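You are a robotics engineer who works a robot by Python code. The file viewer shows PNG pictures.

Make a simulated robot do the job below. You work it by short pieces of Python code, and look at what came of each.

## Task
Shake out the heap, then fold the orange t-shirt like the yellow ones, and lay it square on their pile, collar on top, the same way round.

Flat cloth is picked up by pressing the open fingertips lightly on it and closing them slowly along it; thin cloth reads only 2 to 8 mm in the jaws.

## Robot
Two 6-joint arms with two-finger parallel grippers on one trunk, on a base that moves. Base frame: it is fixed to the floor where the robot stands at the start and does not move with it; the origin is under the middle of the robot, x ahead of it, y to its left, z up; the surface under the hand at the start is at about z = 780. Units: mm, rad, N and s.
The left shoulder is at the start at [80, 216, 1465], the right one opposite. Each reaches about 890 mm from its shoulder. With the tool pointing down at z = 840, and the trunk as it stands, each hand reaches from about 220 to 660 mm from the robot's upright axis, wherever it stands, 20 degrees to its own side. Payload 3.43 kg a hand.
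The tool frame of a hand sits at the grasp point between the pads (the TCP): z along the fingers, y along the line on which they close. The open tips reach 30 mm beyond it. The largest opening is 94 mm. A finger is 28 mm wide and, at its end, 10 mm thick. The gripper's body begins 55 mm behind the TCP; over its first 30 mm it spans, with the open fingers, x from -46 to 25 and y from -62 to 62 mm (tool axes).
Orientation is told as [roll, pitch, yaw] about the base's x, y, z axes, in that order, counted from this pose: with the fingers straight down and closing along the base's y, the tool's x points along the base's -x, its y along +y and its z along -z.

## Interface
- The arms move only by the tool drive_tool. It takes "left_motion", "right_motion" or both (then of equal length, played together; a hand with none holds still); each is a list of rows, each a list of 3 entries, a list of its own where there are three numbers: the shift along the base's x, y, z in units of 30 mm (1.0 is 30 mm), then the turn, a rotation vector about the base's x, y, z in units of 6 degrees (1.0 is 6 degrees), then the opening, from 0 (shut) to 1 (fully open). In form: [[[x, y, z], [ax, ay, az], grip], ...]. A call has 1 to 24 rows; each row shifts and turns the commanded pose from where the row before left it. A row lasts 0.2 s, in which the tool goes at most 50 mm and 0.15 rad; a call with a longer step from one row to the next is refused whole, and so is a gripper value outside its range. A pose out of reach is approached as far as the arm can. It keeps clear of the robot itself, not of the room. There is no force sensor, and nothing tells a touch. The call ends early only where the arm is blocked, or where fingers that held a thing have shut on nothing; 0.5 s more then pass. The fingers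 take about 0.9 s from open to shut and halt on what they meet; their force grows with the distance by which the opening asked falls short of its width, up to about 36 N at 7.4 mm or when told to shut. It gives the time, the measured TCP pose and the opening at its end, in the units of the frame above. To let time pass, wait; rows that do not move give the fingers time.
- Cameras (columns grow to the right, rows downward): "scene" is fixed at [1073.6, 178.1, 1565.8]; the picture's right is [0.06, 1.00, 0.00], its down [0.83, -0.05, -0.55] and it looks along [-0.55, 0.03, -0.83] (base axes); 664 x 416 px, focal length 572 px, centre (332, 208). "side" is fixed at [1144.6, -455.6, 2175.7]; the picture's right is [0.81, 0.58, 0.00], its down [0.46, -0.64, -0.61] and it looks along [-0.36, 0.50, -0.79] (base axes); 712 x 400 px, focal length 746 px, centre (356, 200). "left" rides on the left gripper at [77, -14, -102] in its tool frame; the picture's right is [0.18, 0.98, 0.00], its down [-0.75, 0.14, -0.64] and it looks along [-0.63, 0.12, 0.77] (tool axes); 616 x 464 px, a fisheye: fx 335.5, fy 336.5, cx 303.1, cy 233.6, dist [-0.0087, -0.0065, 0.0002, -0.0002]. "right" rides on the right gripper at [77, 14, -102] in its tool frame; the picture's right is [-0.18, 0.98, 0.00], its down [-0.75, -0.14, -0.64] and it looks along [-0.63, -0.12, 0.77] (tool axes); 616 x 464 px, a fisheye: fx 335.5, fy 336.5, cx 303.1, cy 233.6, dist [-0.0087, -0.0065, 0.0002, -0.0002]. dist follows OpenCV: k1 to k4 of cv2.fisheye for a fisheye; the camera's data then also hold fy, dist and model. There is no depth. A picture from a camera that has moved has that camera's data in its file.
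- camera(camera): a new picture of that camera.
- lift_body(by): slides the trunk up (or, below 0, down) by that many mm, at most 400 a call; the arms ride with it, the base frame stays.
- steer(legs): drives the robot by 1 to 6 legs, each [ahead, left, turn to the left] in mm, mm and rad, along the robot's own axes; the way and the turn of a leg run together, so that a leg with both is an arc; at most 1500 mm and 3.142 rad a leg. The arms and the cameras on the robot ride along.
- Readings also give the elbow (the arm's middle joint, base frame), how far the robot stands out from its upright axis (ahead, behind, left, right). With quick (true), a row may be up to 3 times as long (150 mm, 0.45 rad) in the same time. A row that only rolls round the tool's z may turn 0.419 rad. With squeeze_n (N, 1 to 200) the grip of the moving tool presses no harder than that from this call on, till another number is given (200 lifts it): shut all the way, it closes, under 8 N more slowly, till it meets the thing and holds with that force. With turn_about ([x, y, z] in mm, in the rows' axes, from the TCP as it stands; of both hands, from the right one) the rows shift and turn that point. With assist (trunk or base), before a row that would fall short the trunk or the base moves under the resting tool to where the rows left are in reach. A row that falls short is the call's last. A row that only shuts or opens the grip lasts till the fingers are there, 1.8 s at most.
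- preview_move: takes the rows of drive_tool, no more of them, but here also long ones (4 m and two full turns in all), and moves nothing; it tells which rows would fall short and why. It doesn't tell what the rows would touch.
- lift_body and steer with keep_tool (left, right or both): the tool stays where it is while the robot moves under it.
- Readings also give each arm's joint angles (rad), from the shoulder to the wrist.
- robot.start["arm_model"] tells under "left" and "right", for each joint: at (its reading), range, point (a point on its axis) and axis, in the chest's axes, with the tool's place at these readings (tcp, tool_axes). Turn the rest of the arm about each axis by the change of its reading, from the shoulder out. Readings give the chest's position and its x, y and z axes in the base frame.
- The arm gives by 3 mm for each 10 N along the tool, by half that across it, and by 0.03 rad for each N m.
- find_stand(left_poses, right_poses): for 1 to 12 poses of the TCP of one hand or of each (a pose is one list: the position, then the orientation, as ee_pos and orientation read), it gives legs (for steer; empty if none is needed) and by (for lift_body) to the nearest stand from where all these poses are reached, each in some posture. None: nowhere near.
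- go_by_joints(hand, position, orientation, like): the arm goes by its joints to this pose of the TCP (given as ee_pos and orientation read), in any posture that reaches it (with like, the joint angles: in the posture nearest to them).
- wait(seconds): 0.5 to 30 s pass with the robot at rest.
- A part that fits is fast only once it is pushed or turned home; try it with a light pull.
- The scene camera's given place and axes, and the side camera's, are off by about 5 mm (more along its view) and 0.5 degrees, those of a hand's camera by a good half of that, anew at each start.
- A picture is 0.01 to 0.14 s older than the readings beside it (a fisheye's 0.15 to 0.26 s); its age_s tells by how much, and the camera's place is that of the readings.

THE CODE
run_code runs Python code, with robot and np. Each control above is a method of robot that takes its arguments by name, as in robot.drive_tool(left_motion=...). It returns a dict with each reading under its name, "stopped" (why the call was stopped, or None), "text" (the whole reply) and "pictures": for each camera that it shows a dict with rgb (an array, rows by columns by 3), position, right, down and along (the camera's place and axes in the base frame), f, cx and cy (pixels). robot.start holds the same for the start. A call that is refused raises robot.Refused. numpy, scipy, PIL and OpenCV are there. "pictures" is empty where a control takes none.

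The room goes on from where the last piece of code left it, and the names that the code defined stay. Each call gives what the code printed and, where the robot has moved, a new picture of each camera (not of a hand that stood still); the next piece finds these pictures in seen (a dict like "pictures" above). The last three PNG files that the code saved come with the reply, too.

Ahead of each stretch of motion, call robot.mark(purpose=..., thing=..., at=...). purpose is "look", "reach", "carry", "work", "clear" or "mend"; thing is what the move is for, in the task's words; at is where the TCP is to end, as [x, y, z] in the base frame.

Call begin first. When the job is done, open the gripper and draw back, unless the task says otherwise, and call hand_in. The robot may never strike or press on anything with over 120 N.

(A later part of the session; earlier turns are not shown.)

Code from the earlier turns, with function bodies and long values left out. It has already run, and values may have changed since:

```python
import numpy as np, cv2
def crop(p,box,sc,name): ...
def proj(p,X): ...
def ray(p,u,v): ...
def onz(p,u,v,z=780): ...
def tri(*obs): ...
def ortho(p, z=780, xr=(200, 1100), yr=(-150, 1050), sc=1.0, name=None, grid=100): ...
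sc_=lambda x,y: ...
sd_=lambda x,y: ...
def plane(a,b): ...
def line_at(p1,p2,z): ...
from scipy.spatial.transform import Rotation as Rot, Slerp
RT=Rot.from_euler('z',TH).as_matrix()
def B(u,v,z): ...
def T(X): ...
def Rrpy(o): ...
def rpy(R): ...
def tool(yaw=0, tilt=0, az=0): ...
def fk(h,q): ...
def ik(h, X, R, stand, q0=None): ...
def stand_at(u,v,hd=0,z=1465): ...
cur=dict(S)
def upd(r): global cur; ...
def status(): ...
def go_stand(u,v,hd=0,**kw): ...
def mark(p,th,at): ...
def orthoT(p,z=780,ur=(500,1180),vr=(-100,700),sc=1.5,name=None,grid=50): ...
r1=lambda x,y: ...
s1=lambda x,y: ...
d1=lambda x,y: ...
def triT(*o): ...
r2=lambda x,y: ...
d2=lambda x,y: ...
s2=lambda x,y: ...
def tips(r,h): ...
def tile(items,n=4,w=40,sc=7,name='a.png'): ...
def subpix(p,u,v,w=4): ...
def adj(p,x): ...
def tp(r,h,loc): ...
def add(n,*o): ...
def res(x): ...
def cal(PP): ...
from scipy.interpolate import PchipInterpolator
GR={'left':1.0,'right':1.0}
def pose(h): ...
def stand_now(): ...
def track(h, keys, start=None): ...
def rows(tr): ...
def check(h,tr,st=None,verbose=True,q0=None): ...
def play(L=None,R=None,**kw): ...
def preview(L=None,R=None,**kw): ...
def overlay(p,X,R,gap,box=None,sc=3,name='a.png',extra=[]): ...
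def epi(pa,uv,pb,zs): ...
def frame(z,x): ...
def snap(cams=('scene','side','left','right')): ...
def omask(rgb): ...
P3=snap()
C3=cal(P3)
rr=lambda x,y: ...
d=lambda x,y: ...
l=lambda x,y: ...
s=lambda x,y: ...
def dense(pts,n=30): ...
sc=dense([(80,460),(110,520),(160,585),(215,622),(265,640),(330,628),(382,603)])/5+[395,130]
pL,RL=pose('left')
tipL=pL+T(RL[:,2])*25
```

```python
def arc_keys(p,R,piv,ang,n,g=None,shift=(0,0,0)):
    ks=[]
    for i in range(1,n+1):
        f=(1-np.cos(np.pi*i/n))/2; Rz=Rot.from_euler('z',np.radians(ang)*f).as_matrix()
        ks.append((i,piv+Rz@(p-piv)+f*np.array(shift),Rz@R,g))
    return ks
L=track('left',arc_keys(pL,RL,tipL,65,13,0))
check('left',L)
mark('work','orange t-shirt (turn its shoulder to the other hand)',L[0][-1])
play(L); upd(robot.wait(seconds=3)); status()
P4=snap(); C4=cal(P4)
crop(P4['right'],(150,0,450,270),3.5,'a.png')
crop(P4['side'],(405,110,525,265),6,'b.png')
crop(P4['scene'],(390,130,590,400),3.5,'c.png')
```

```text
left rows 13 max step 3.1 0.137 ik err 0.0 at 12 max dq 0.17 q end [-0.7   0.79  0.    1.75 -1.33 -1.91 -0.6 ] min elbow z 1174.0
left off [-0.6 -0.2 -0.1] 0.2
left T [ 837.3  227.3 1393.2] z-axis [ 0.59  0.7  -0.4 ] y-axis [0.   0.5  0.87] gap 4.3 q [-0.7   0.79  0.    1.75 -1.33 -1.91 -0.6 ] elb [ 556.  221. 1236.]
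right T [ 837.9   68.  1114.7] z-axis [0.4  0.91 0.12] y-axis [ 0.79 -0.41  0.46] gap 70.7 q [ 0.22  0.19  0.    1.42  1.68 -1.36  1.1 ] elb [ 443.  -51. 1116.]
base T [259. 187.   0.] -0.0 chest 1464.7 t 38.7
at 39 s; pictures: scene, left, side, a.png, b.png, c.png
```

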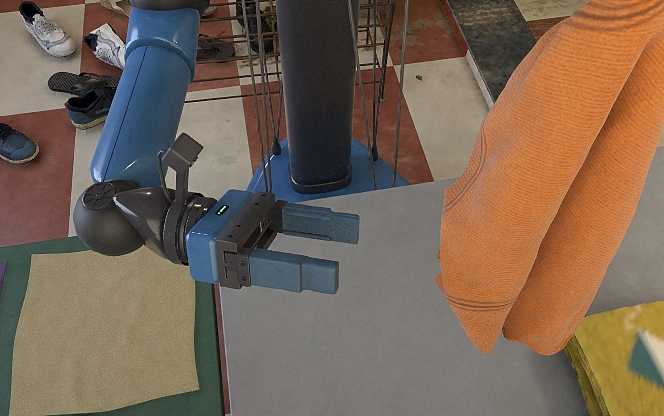

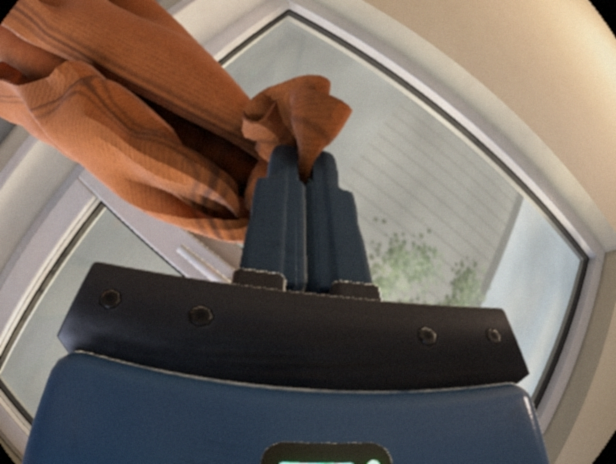

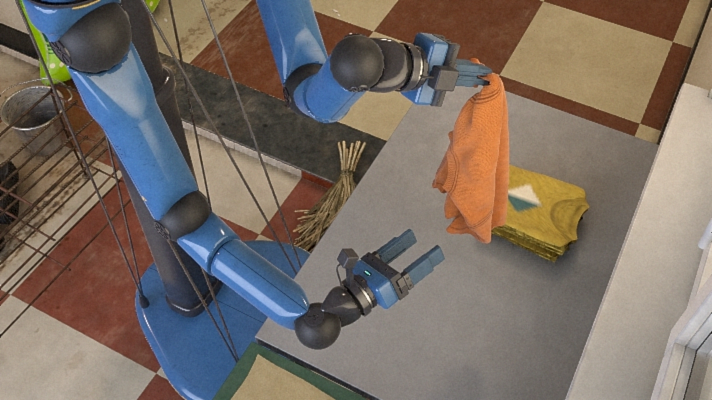

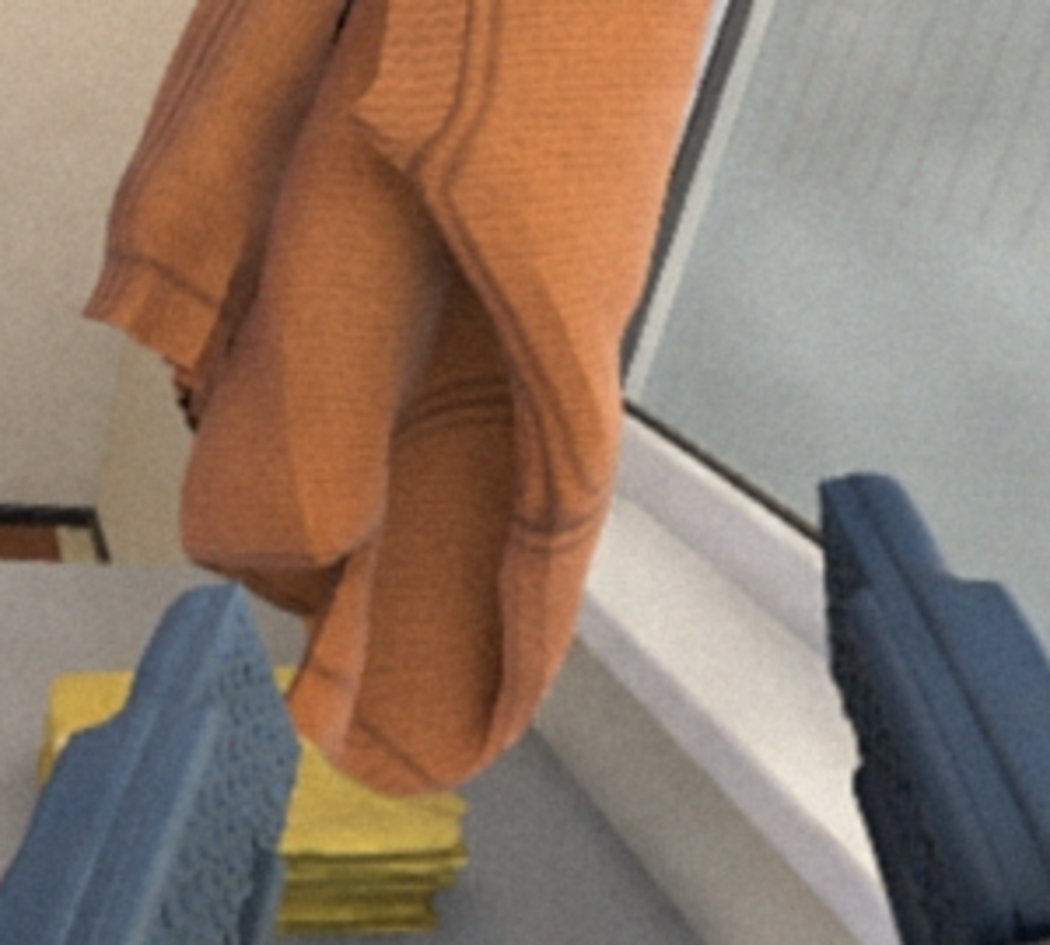

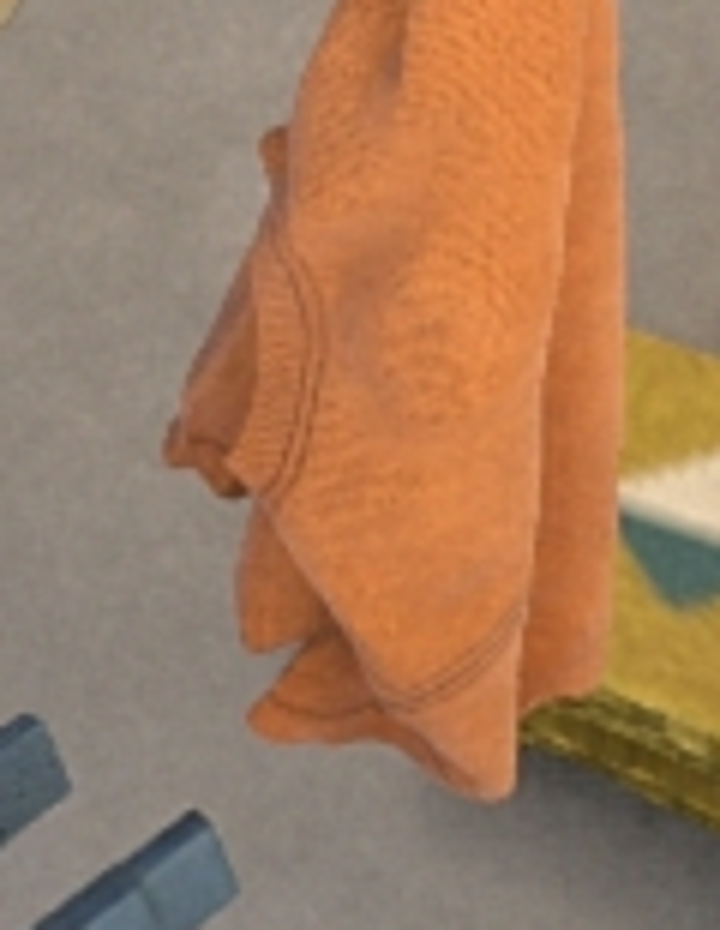

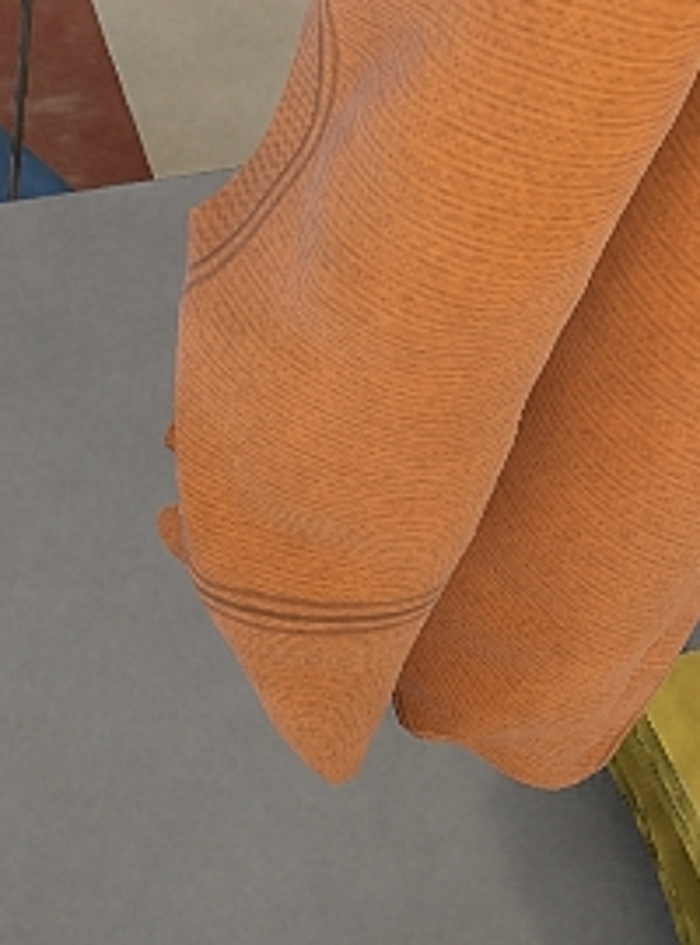

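```python
rr=lambda x,y:(C4['right'],150+x/3.5,y/3.5); d=lambda x,y:(C4['side'],405+x/6,110+y/6); s=lambda x,y:(C4['scene'],390+x/3.5,130+y/3.5)
print('collar tip',triT(rr(355,115),d(226,462),s(192,210)))
print('collar seam',triT(rr(425,178),d(262,497),s(186,280)))
A_=triT(rr(555,525),d(388,705),s(198,588)); print('seam',A_)
print('lobe behind',triT(rr(190,555),d(245,648),s(168,440)))
print('sleeve low',triT(rr(295,715),d(250,718),s(158,515)))
print('hem corner',triT(rr(85,315),d(262,150)))
```

```text
collar tip (array([ 836.5,  178.2, 1171.3]), array([2.3, 0.6, 1.8]))
collar seam (array([ 850.2,  174.9, 1163.7]), array([3. , 2.4, 1.1]))
seam (array([ 899.1,  173.3, 1099.6]), array([0.7, 1.1, 1.3]))
lobe behind (array([ 841. ,  191.3, 1074. ]), array([11.2,  6.3,  6.3]))
sleeve low (array([ 855.9,  183.9, 1048.6]), array([1.5, 1.7, 0.4]))
hem corner (array([ 800.9,  342.7, 1103.6]), array([22.4, 22.4]))
at 39 s; pictures: none, as the robot has not moved
```

```python
zR=np.array([0.40,0.89,0.20]); zR/=np.linalg.norm(zR)
RG=frame(zR,(-0.61,0.02,0.79)); G2=np.array([889,174,1114.])
overlay(C4['right'],G2,RG,44,(150,0,450,270),3.5,'a.png')
R_=track('right',[(3,G2-55*zR,RG,0.5),(7,G2,RG,0.46)])
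check('right',R_)
mark('reach','orange t-shirt (other shoulder)',G2)
play(R=R_); status()
```

```text
right rows 7 max step 24.6 0.05 ik err 0.0 at 3 max dq 0.1 q end [-0.04  0.33  0.    1.16  1.83 -1.14  0.79] min elbow z 1116.0
right off [ 0.1  0.2 -0.1] 0.2
left T [ 837.3  227.3 1393.2] z-axis [ 0.59  0.7  -0.4 ] y-axis [0.   0.5  0.87] gap 4.3 q [-0.7   0.79  0.    1.75 -1.33 -1.91 -0.6 ] elb [ 556.  221. 1236.]
right T [ 889.1  174.2 1113.9] z-axis [0.4  0.89 0.2 ] y-axis [ 0.71 -0.44  0.55] gap 43.7 q [-0.04  0.33  0.    1.17  1.83 -1.13  0.79] elb [ 493.  -22. 1134.]
base T [259. 187.   0.] -0.0 chest 1464.7 t 40.7
at 41 s; pictures: scene, right, side, a.png
```

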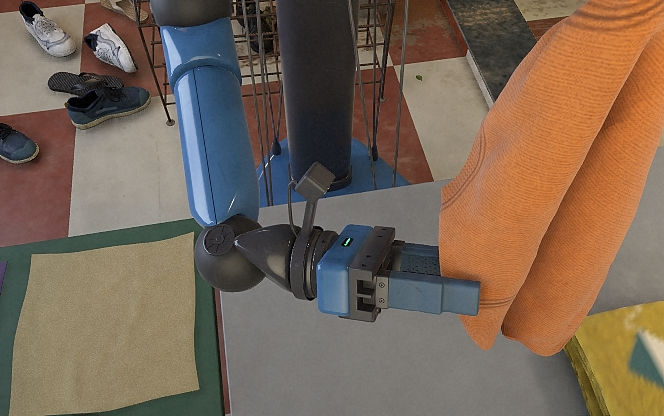

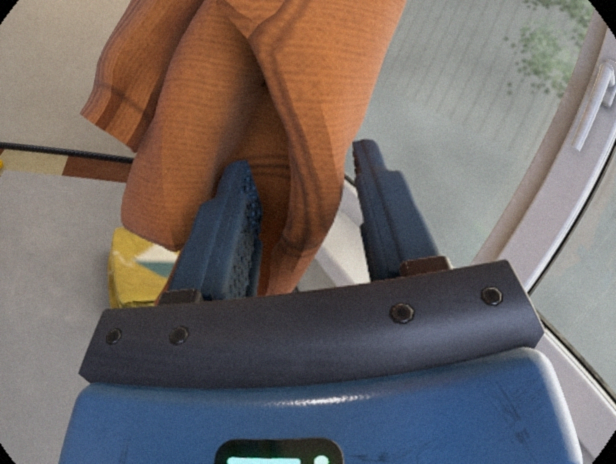

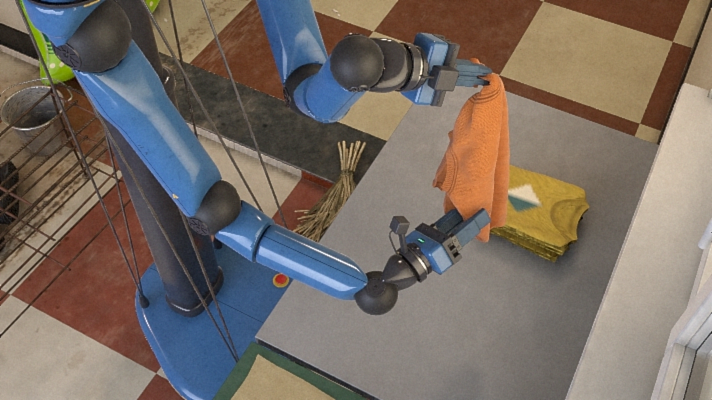

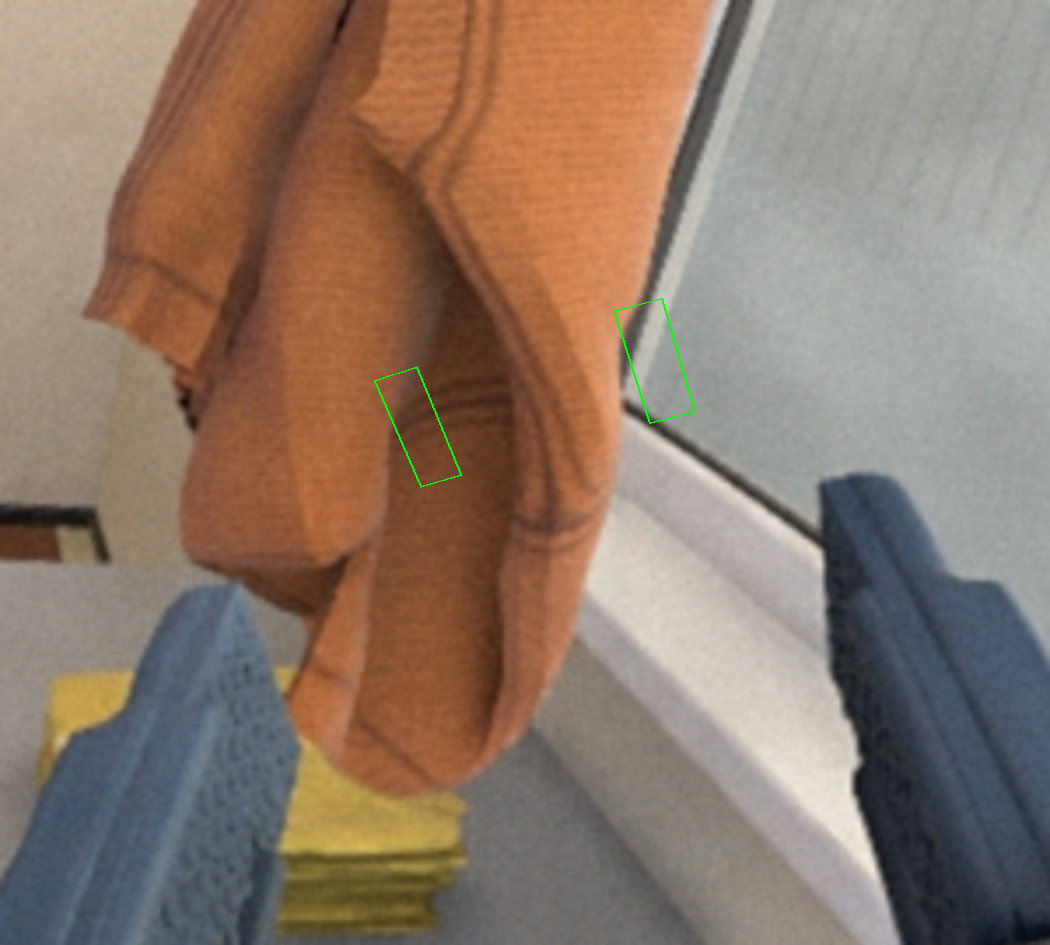

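```python
def grip(l=None,r=None,n=1,**kw):
    a={}
    for h,g in (('left',l),('right',r)):
        if g is not None:
            a[h+'_motion']=[[[0,0,0],[0,0,0],float(x)] for x in np.linspace(GR[h],g,n+1)[1:]]; GR[h]=g
    r_=upd(robot.drive_tool(**a,**kw)); print('gaps',cur['left_finger_gap'],cur['right_finger_gap'],'t',cur['clock'])
grip(r=0.0)
HL=tool(-90,55,-8); HR=tool(-90,55,8)
L=track('left',[(16,(830,370,1275),HL,0)]); R_=track('right',[(16,(830,62,1295),HR,0)])
QL,_=check('left',L); QR,_=check('right',R_); print(QR[::2].round(2)); preview(L,R_)
tipd=lambda L,R_:np.linalg.norm((L[0]+20*L[1][:,:,2]@RT)-(R_[0]+20*R_[1][:,:,2]@RT),axis=1).round()
print(tipd(L,R_))
```

```text
gaps 4.3 6.7 t 47.0
left rows 16 max step 11.6 0.071 ik err 0.0 at 15 max dq 0.11 q end [-0.03  0.3   0.    2.35  0.09 -1.7  -1.48] min elbow z 1129.0
right rows 16 max step 13.8 0.085 ik err 0.0 at 8 max dq 0.15 q end [-0.2   0.36  0.    2.35 -0.05 -1.75  1.74] min elbow z 1113.0
[[-0.04  0.33  0.    1.17  1.83 -1.14  0.79]
 [-0.02  0.24  0.    1.45  1.58 -1.04  1.02]
 [-0.01  0.19  0.    1.68  1.3  -1.02  1.24]
 [-0.01  0.16  0.    1.86  1.03 -1.05  1.45]
 [-0.03  0.17  0.    2.02  0.77 -1.15  1.61]
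 [-0.06  0.19  0.    2.14  0.55 -1.28  1.72]
 [-0.1   0.23  0.    2.24  0.34 -1.44  1.78]
 [-0.15  0.3   0.    2.3   0.15 -1.6   1.79]
 [-0.2   0.36  0.    2.35 -0.05 -1.75  1.74]]
every row is in reach
[276. 262. 249. 238. 229. 222. 217. 215. 216. 219. 225. 234. 244. 257.
 271. 287. 304.]
at 47 s; pictures: scene, right, side
```

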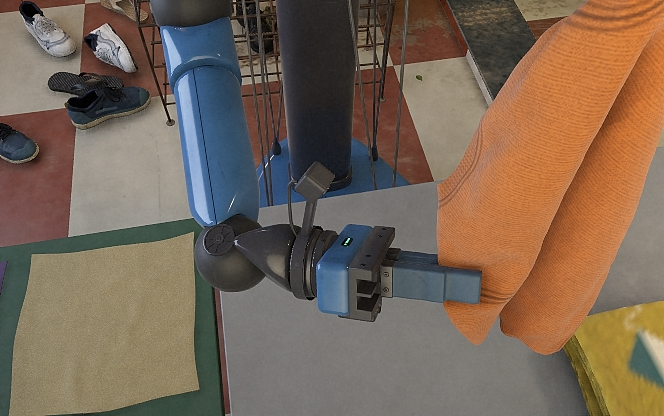

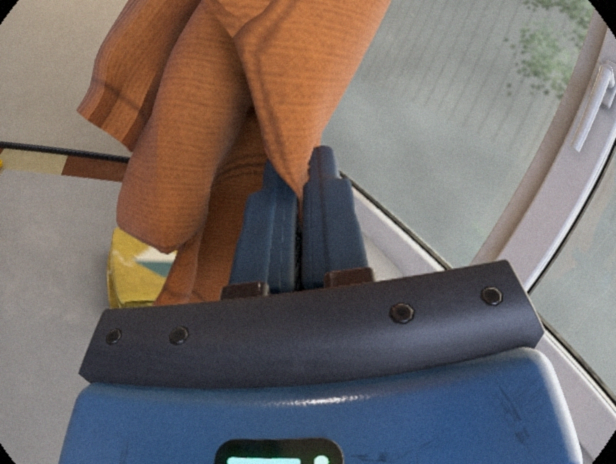

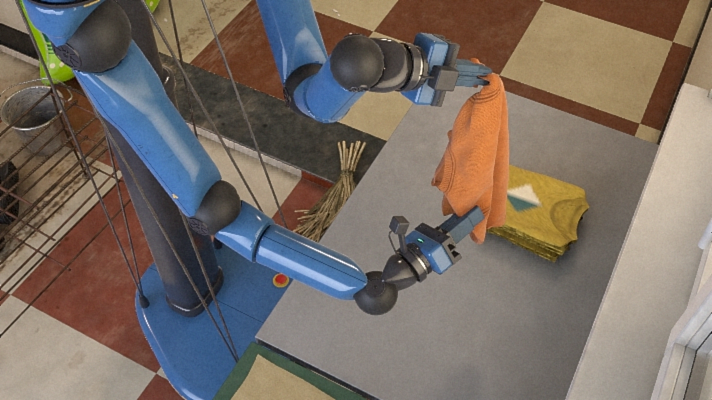

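```python
status()
L=track('left',[(14,(830,370,1275),HL,0)]); R_=track('right',[(14,(830,62,1295),HR,0)])
mark('work','orange t-shirt (shake out)',(830,62,1295))
play(L,R_); status()
```

```text
left T [ 837.3  227.3 1393.2] z-axis [ 0.59  0.7  -0.41] y-axis [0.   0.5  0.87] gap 4.3 q [-0.7   0.79  0.    1.75 -1.33 -1.91 -0.6 ] elb [ 556.  221. 1236.]
right T [ 888.6  174.1 1113.9] z-axis [0.4  0.89 0.2 ] y-axis [ 0.7  -0.44  0.56] gap 6.7 q [-0.04  0.33  0.    1.17  1.83 -1.13  0.79] elb [ 492.  -22. 1134.]
base T [259. 187.   0.] -0.0 chest 1464.7 t 47.0
left off [-0.2 -0.6  0.9] 0.1
right off [-0.6  0.2 -0.1] 0.4
left T [ 829.8  369.4 1275.9] z-axis [ 0.81 -0.12 -0.57] y-axis [0.58 0.06 0.81] gap 4.2 q [-0.03  0.3   0.    2.36  0.09 -1.7  -1.48] elb [ 483.  399. 1130.]
right T [ 829.4   62.2 1294.9] z-axis [ 0.81  0.12 -0.58] y-axis [ 0.58 -0.06  0.81] gap 6.7 q [-0.2   0.36  0.    2.35 -0.04 -1.76  1.74] elb [ 501.    5. 1140.]
base T [259. 187.   0.] -0.0 chest 1464.7 t 50.4
at 50 s; pictures: scene, right, left, side
```

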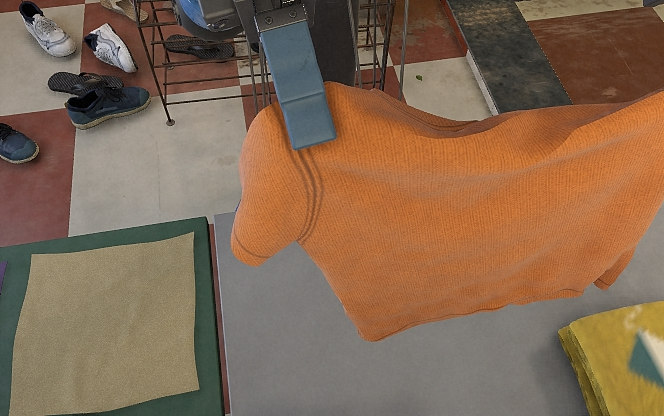

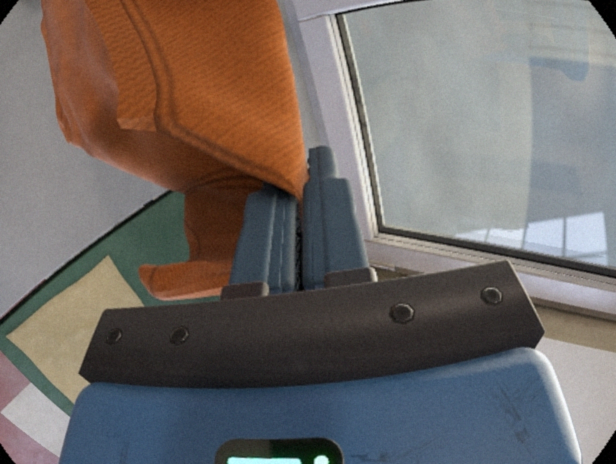

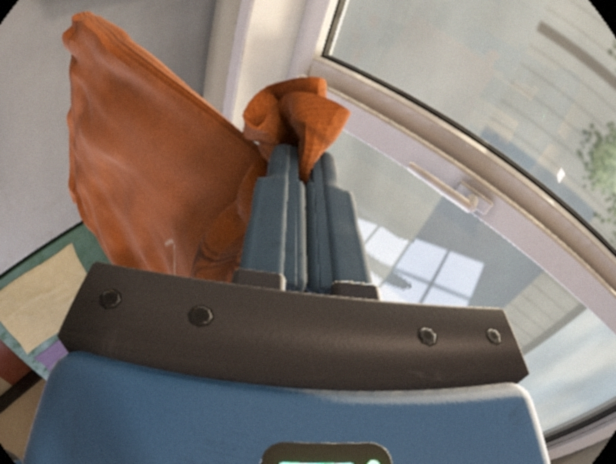

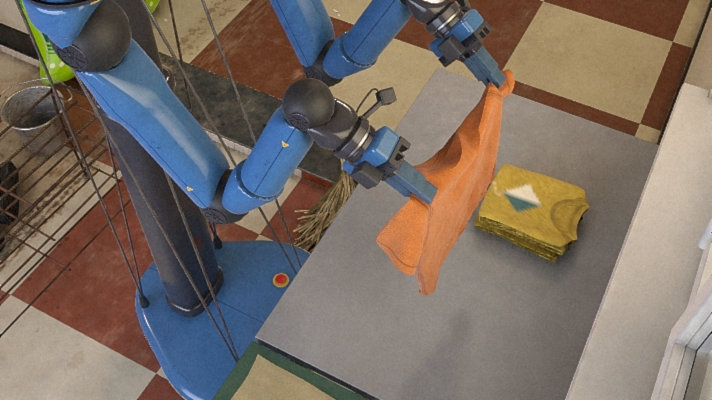

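```python
P5=snap(); C5=cal(P5)
crop(P5['side'],(360,50,540,310),4,'a.png')
crop(P5['left'],(40,0,370,290),3.5,'b.png')
crop(P5['scene'],(214,60,664,360),2.6,'c.png')
```

```text
at 53 s; pictures: a.png, b.png, c.png
```

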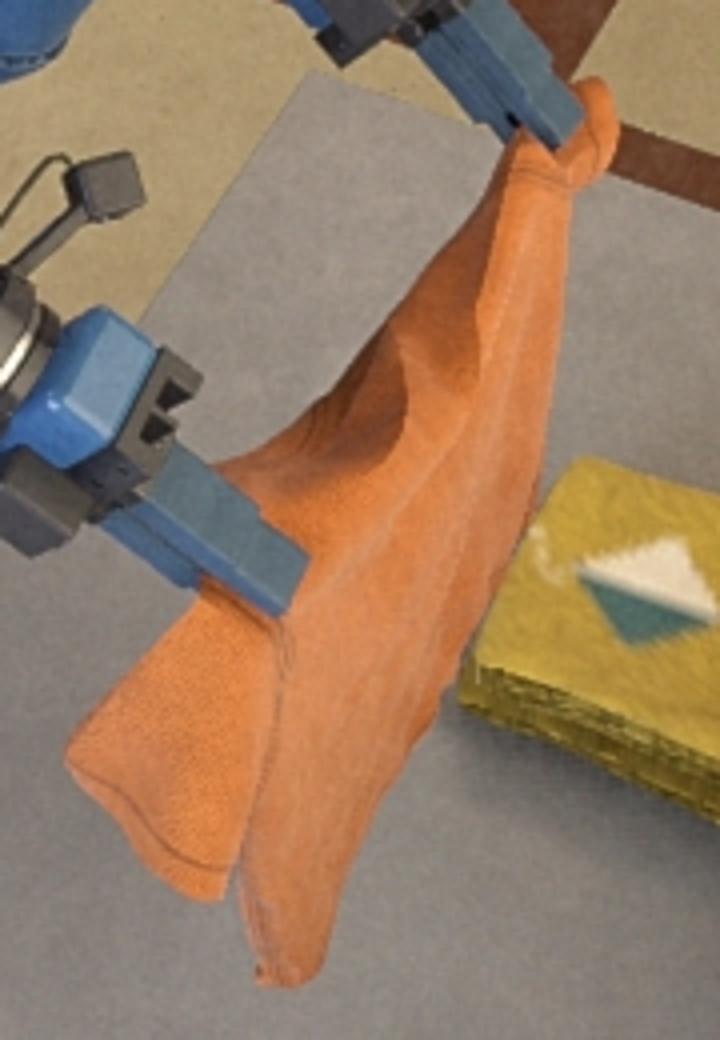

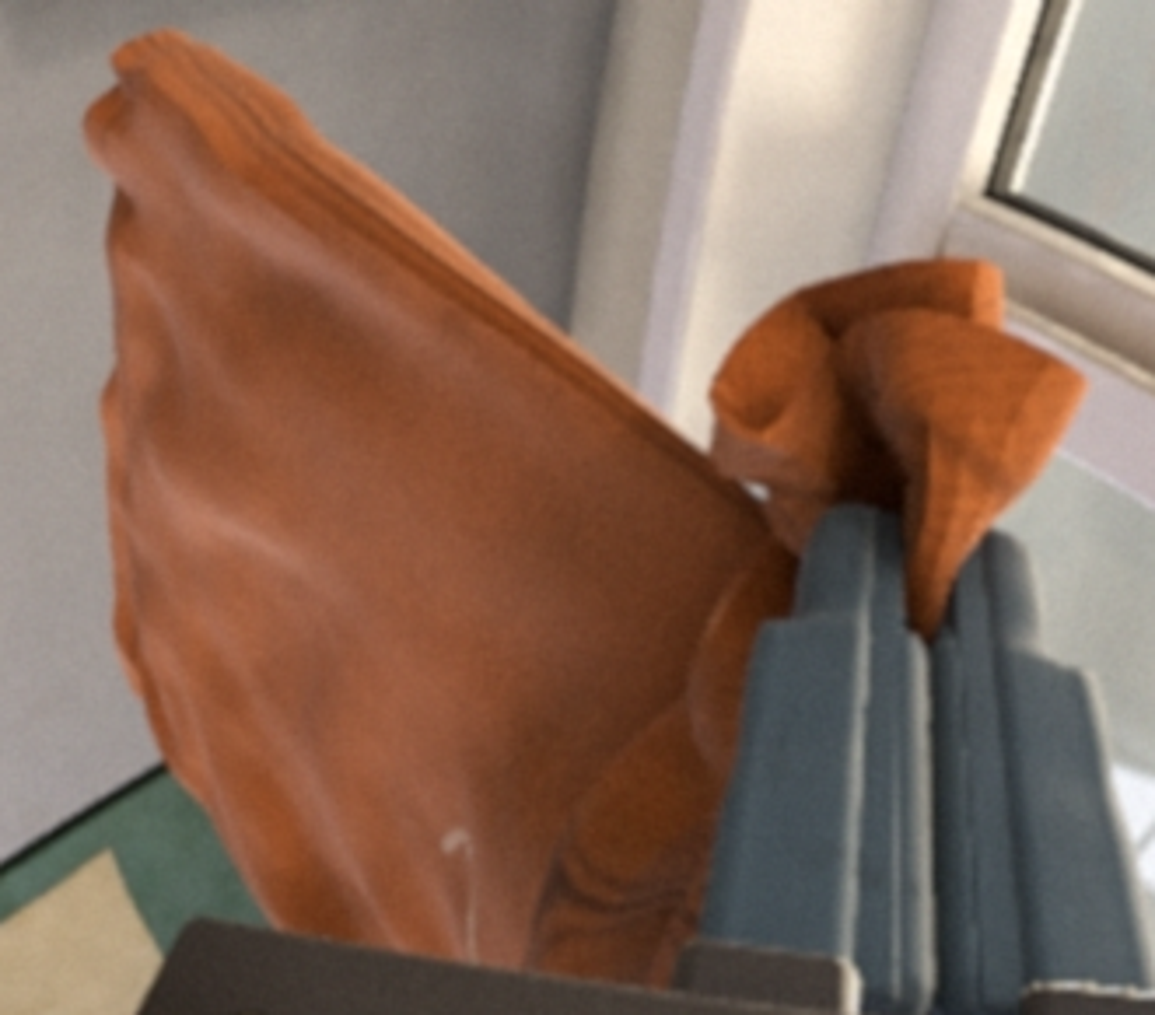

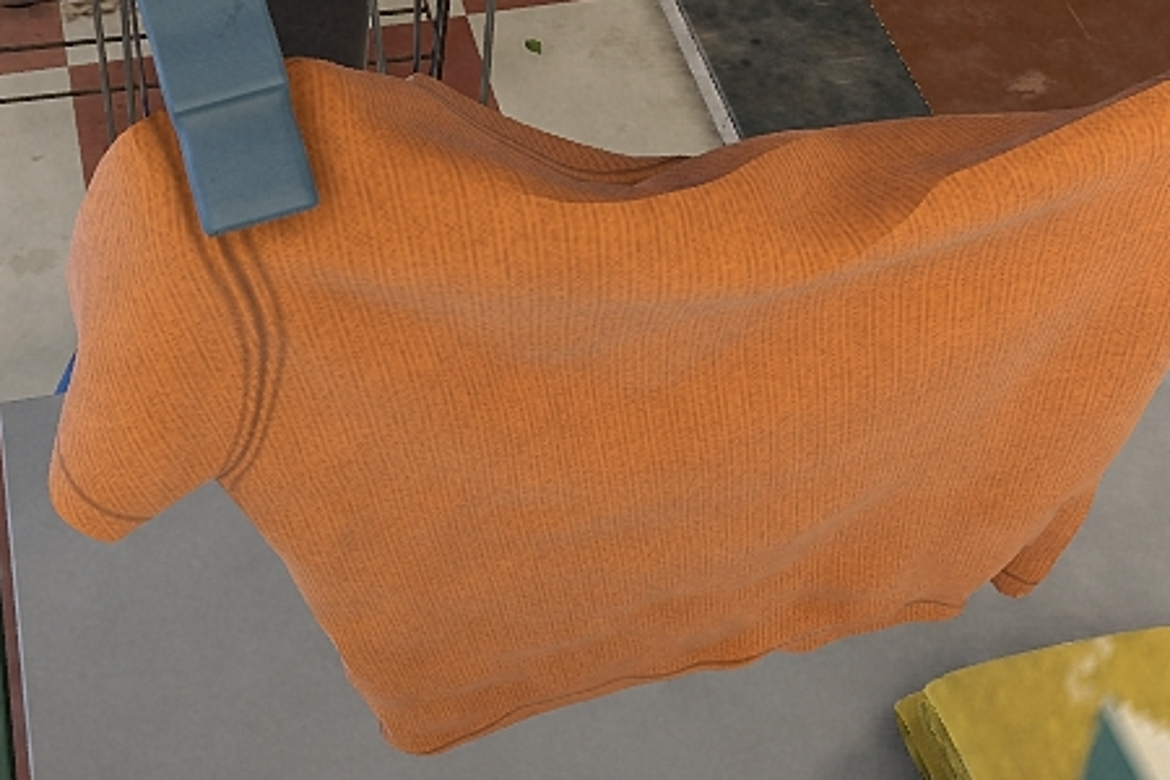

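```python
d=lambda x,y:(C5['side'],360+x/4,50+y/4); l=lambda x,y:(C5['left'],40+x/3.5,y/3.5); s=lambda x,y:(C5['scene'],214+x/2.6,60+y/2.6)
print('hem R',triT(d(260,982),s(385,738)), triT(d(300,985),s(425,752)))
print('hem L',triT(l(118,62),s(1015,595)), triT(l(88,125),s(955,615)))
print('hem mid',triT(l(103,400),s(795,652)))
print('sleeve R low',triT(d(220,900),s(108,542)))
print('sleeve R top',triT(d(66,760),s(75,330)))
print('armpit',triT(d(243,845),s(220,482)))
for q in [(385,738),(600,690),(795,652),(955,615),(1015,595)]:
    p=C5['scene']; dr=T(ray(*s(*q))); o=T(p['position']); print(q,(o+dr*(850-o[0])/dr[0]).round())
crop(P5['right'],(0,0,360,320),3,'a.png')
```

```text
hem R (array([857.1, 116.8, 908.2]), array([4.8, 4.8])) (array([868.7, 132.7, 898.3]), array([0.3, 0.3]))
hem L (array([866.4, 388.4, 969.4]), array([6.3, 6.3])) (array([863. , 367.9, 951.6]), array([7.5, 7.5]))
hem mid (array([863.1, 283. , 962.3]), array([15.1, 15.1]))
sleeve R low (array([ 862.6,   13.2, 1141.3]), array([0.1, 0.1]))
sleeve R top (array([ 793.7,   16.9, 1175.5]), array([8.6, 8.6]))
armpit (array([ 853.4,   48.1, 1139.1]), array([7.1, 7.1]))
(385, 738) [850. 119. 874.]
(600, 690) [850. 225. 886.]
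(795, 652) [850. 323. 889.]
(955, 615) [850. 402. 900.]
(1015, 595) [850. 428. 912.]
at 53 s; pictures: a.png
```

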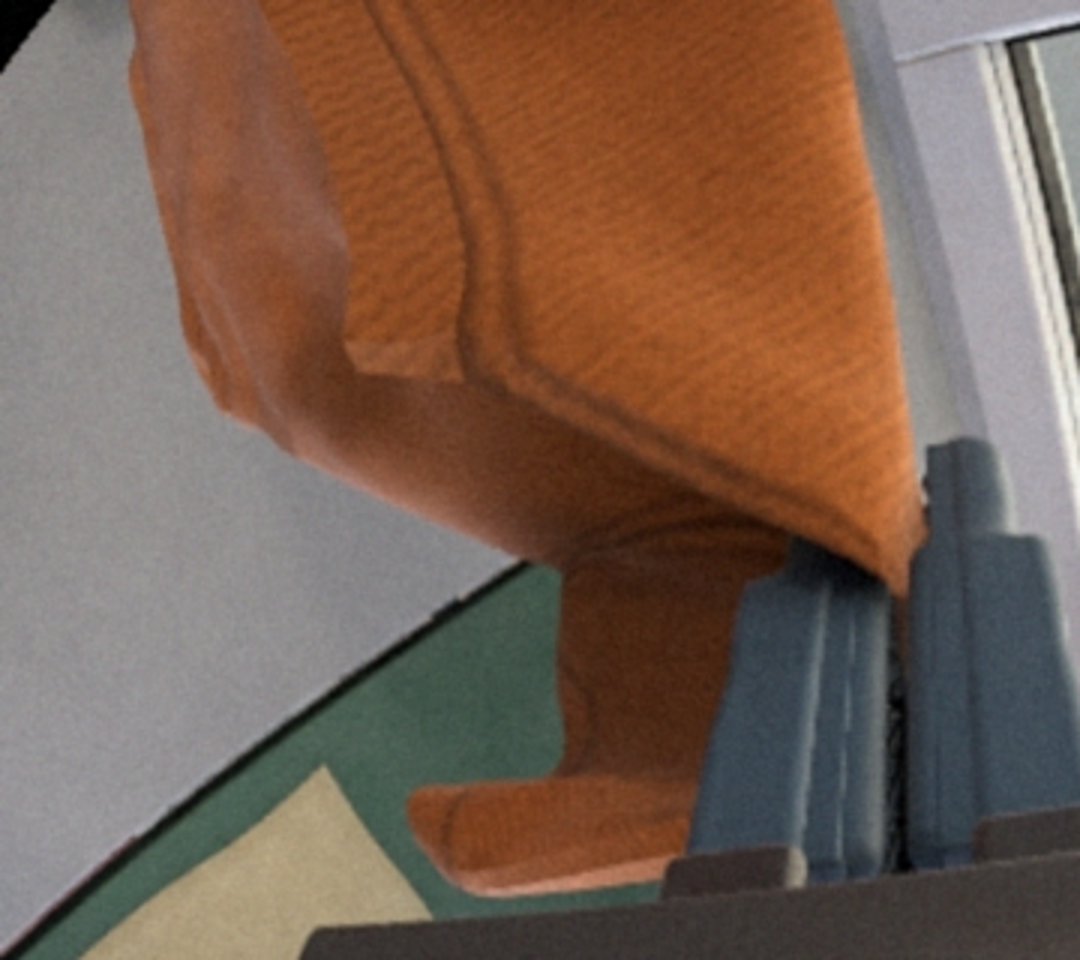

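```python
L=track('left',[(4,(835,352,1235),HL,0)]); R_=track('right',[(4,(835,54,1310),HR,0)])
print(tipd(L,R_))
def shake(p,R):
    off=[(0,0,0),(25,0,45),(25,0,45),(-5,0,-40),(-5,0,-40),(25,0,45),(25,0,45),(-5,0,-40),(-5,0,-40),(25,0,45),(25,0,45),(-5,0,-40),(-5,0,-40),(0,0,0)]
    return np.array(p,float)+np.array(off),np.array([R]*len(off)),np.zeros(len(off))
SL=shake(L[0][-1],HL); SR=shake(R_[0][-1],HR)
check('left',SL);check('right',SR)
```

```text
[303. 302. 302. 302. 303.]
left rows 13 max step 90.1 0.0 ik err 0.0 at 13 max dq 0.25 q end [-0.08  0.21  0.    2.3   0.05 -1.55 -1.46] min elbow z 1109.0
right rows 13 max step 90.1 0.0 ik err 0.0 at 9 max dq 0.28 q end [-0.18  0.41  0.    2.34 -0.03 -1.79  1.73] min elbow z 1129.0
at 53 s; pictures: none, as the robot has not moved
```

```python
mark('work','orange t-shirt (shake out)',(835,54,1310))
play(L,R_); play(SL,SR,quick=True); upd(robot.wait(seconds=1.5)); status()
```

```text
left off [ 0.5 -0.3  1.1] 0.2
right off [ 0.9 -0.  -0.2] 0.3
left off [ 1.9  0.3 -0.8] 0.2
right off [ 3.1  0.4 -1.8] 0.3
left T [ 836.6  352.4 1234.3] z-axis [ 0.81 -0.12 -0.57] y-axis [0.58 0.06 0.81] gap 4.2 q [-0.08  0.21  0.    2.29  0.05 -1.54 -1.46] elb [ 453.  394. 1118.]
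right T [ 837.7   54.4 1308.5] z-axis [ 0.81  0.11 -0.57] y-axis [ 0.58 -0.06  0.81] gap 6.7 q [-0.18  0.41  0.    2.33 -0.04 -1.78  1.72] elb [ 515.    4. 1147.]
base T [259. 187.   0.] -0.0 chest 1464.7 t 60.5
at 60 s; pictures: scene, right, left, side
```

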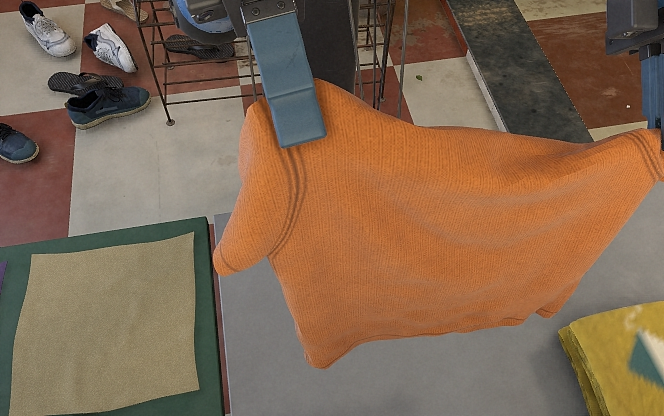

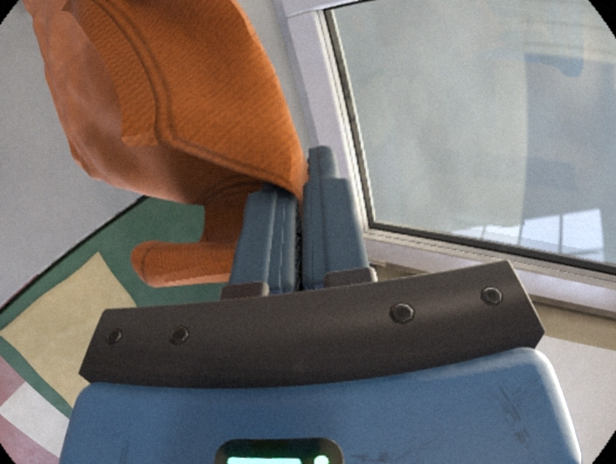

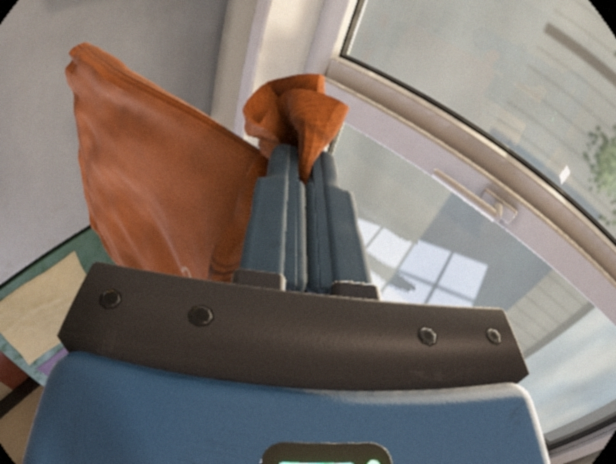

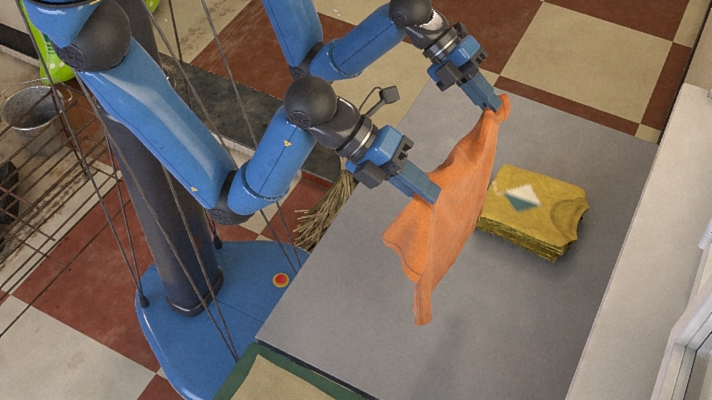

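```python
P6=snap(); C6=cal(P6)
d=lambda x,y:(C6['side'],x,y); l=lambda x,y:(C6['left'],x,y); s=lambda x,y:(C6['scene'],x,y); rr=lambda x,y:(C6['right'],x,y)
print('hem R',triT(d(423,324),s(320,367)))
print('hem L',triT(l(74,47),s(545,317)))
print('collar tip R (ray)',[T(C6['right']['position']+ray(*rr(124,145))*t).round() for t in (100,120,140)])
for q in [(305,352),(320,367),(400,338),(470,330),(520,323),(545,317),(268,256)]:
    p=C6['scene']; dr=T(ray(*s(*q))); o=T(p['position']); print(q,(o+dr*(862-o[0])/dr[0]).round())
crop(P6['side'],(360,70,540,340),4,'a.png')
crop(P6['right'],(0,0,360,320),3,'b.png')
```

```text
hem R (array([876.5,  61.8, 904.3]), array([2.2, 2.2]))
hem L (array([872.3, 334.8, 919.7]), array([2.4, 2.4]))
collar tip R (ray) [array([ 796.,  103., 1290.]), array([ 803.,  101., 1271.]), array([ 809.,   99., 1253.])]
(305, 352) [862.  47. 917.]
(320, 367) [862.  63. 852.]
(400, 338) [862. 162. 905.]
(470, 330) [862. 253. 887.]
(520, 323) [862. 322. 878.]
(545, 317) [862. 354. 883.]
(268, 256) [ 862.   25. 1158.]
at 64 s; pictures: a.png, b.png
```

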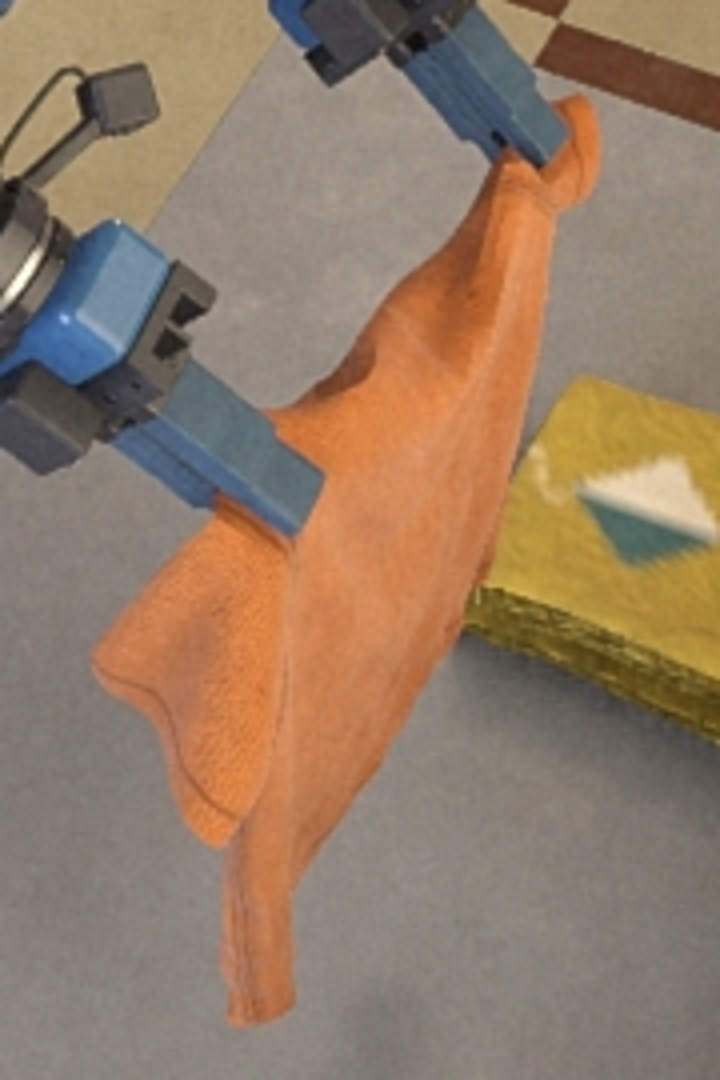

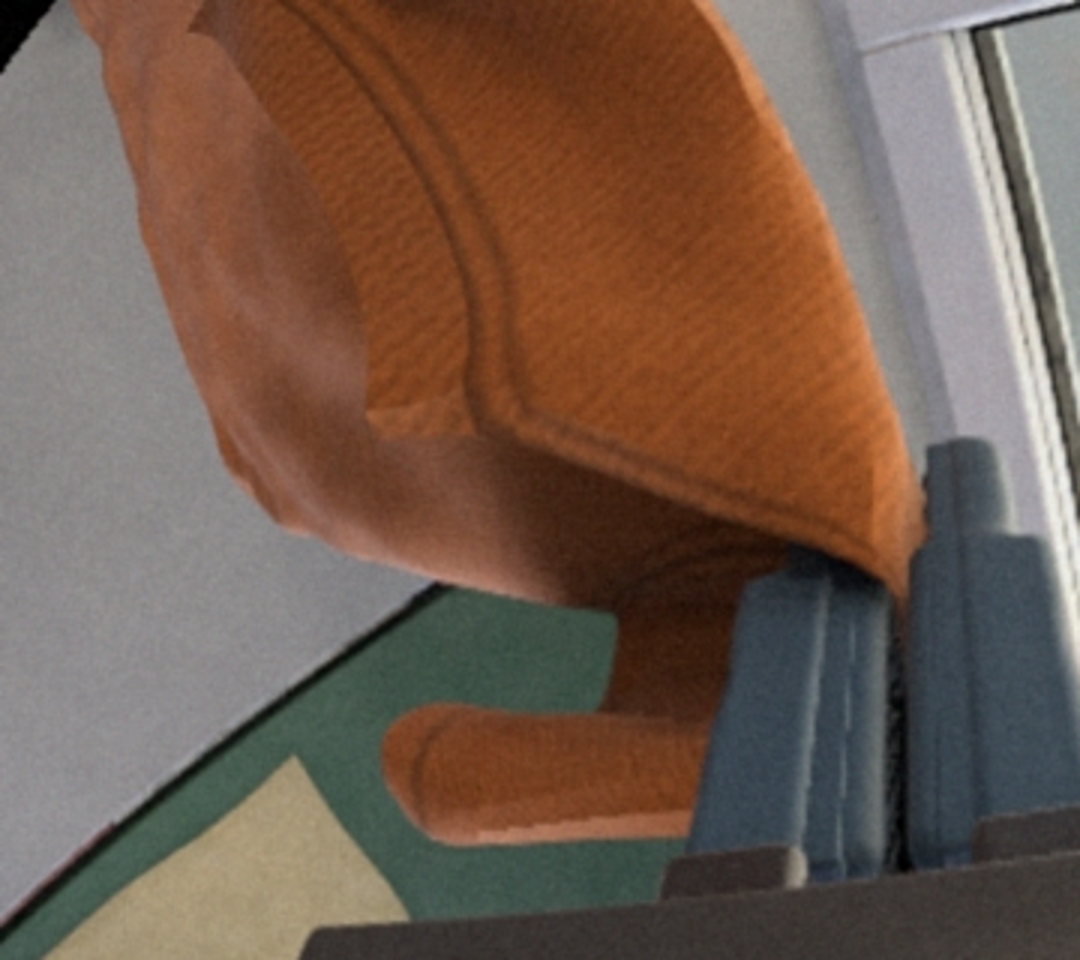

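```python
p=C6['right']
for nm,uv in (('Rtip',(124,145)),('Ltip',(64,10))):
    print(nm)
    for t in range(90,260,20):
        X=p['position']+ray(p,*uv)*t; print('  ',t,T(X).round(),'side',((proj(C6['side'],X)-[360,70])*4).round(),'scene',proj(C6['scene'],X).round(),'left',proj(C6['left'],X).round())
crop(P6['left'],(150,120,330,300),5,'a.png')
crop(P6['scene'],(230,50,664,250),3,'b.png')
```

```text
Rtip
   90 [ 792.  104. 1299.] side [183. 352.] scene [353.  48.] left [262. 470.]
   110 [ 799.  102. 1281.] side [193. 393.] scene [350.  76.] left [251. 453.]
   130 [ 806.  100. 1262.] side [203. 434.] scene [348. 102.] left [240. 436.]
   150 [ 813.   97. 1243.] side [213. 474.] scene [346. 127.] left [230. 419.]
   170 [ 819.   95. 1225.] side [223. 513.] scene [345. 151.] left [220. 403.]
   190 [ 826.   93. 1206.] side [232. 551.] scene [343. 173.] left [211. 387.]
   210 [ 833.   91. 1187.] side [242. 589.] scene [341. 194.] left [203. 371.]
   230 [ 840.   88. 1169.] side [251. 626.] scene [340. 214.] left [195. 356.]
   250 [ 847.   86. 1150.] side [260. 662.] scene [338. 233.] left [188. 341.]
Ltip
   90 [ 788.  143. 1302.] side [216. 277.] scene [407.  34.] left [268. 474.]
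   110 [ 794.  150. 1284.] side [233. 302.] scene [415.  59.] left [257. 455.]
   130 [ 800.  156. 1266.] side [250. 327.] scene [423.  82.] left [245. 436.]
   150 [ 806.  163. 1248.] side [266. 351.] scene [430. 104.] left [233. 415.]
   170 [ 812.  169. 1230.] side [281. 374.] scene [436. 125.] left [221. 394.]
   190 [ 818.  175. 1212.] side [297. 397.] scene [442. 144.] left [210. 372.]
   210 [ 823.  182. 1194.] side [312. 419.] scene [448. 163.] left [199. 349.]
   230 [ 829.  188. 1176.] side [326. 441.] scene [454. 180.] left [188. 326.]
   250 [ 835.  194. 1158.] side [340. 462.] scene [459. 197.] left [178. 304.]
at 64 s; pictures: a.png, b.png
```

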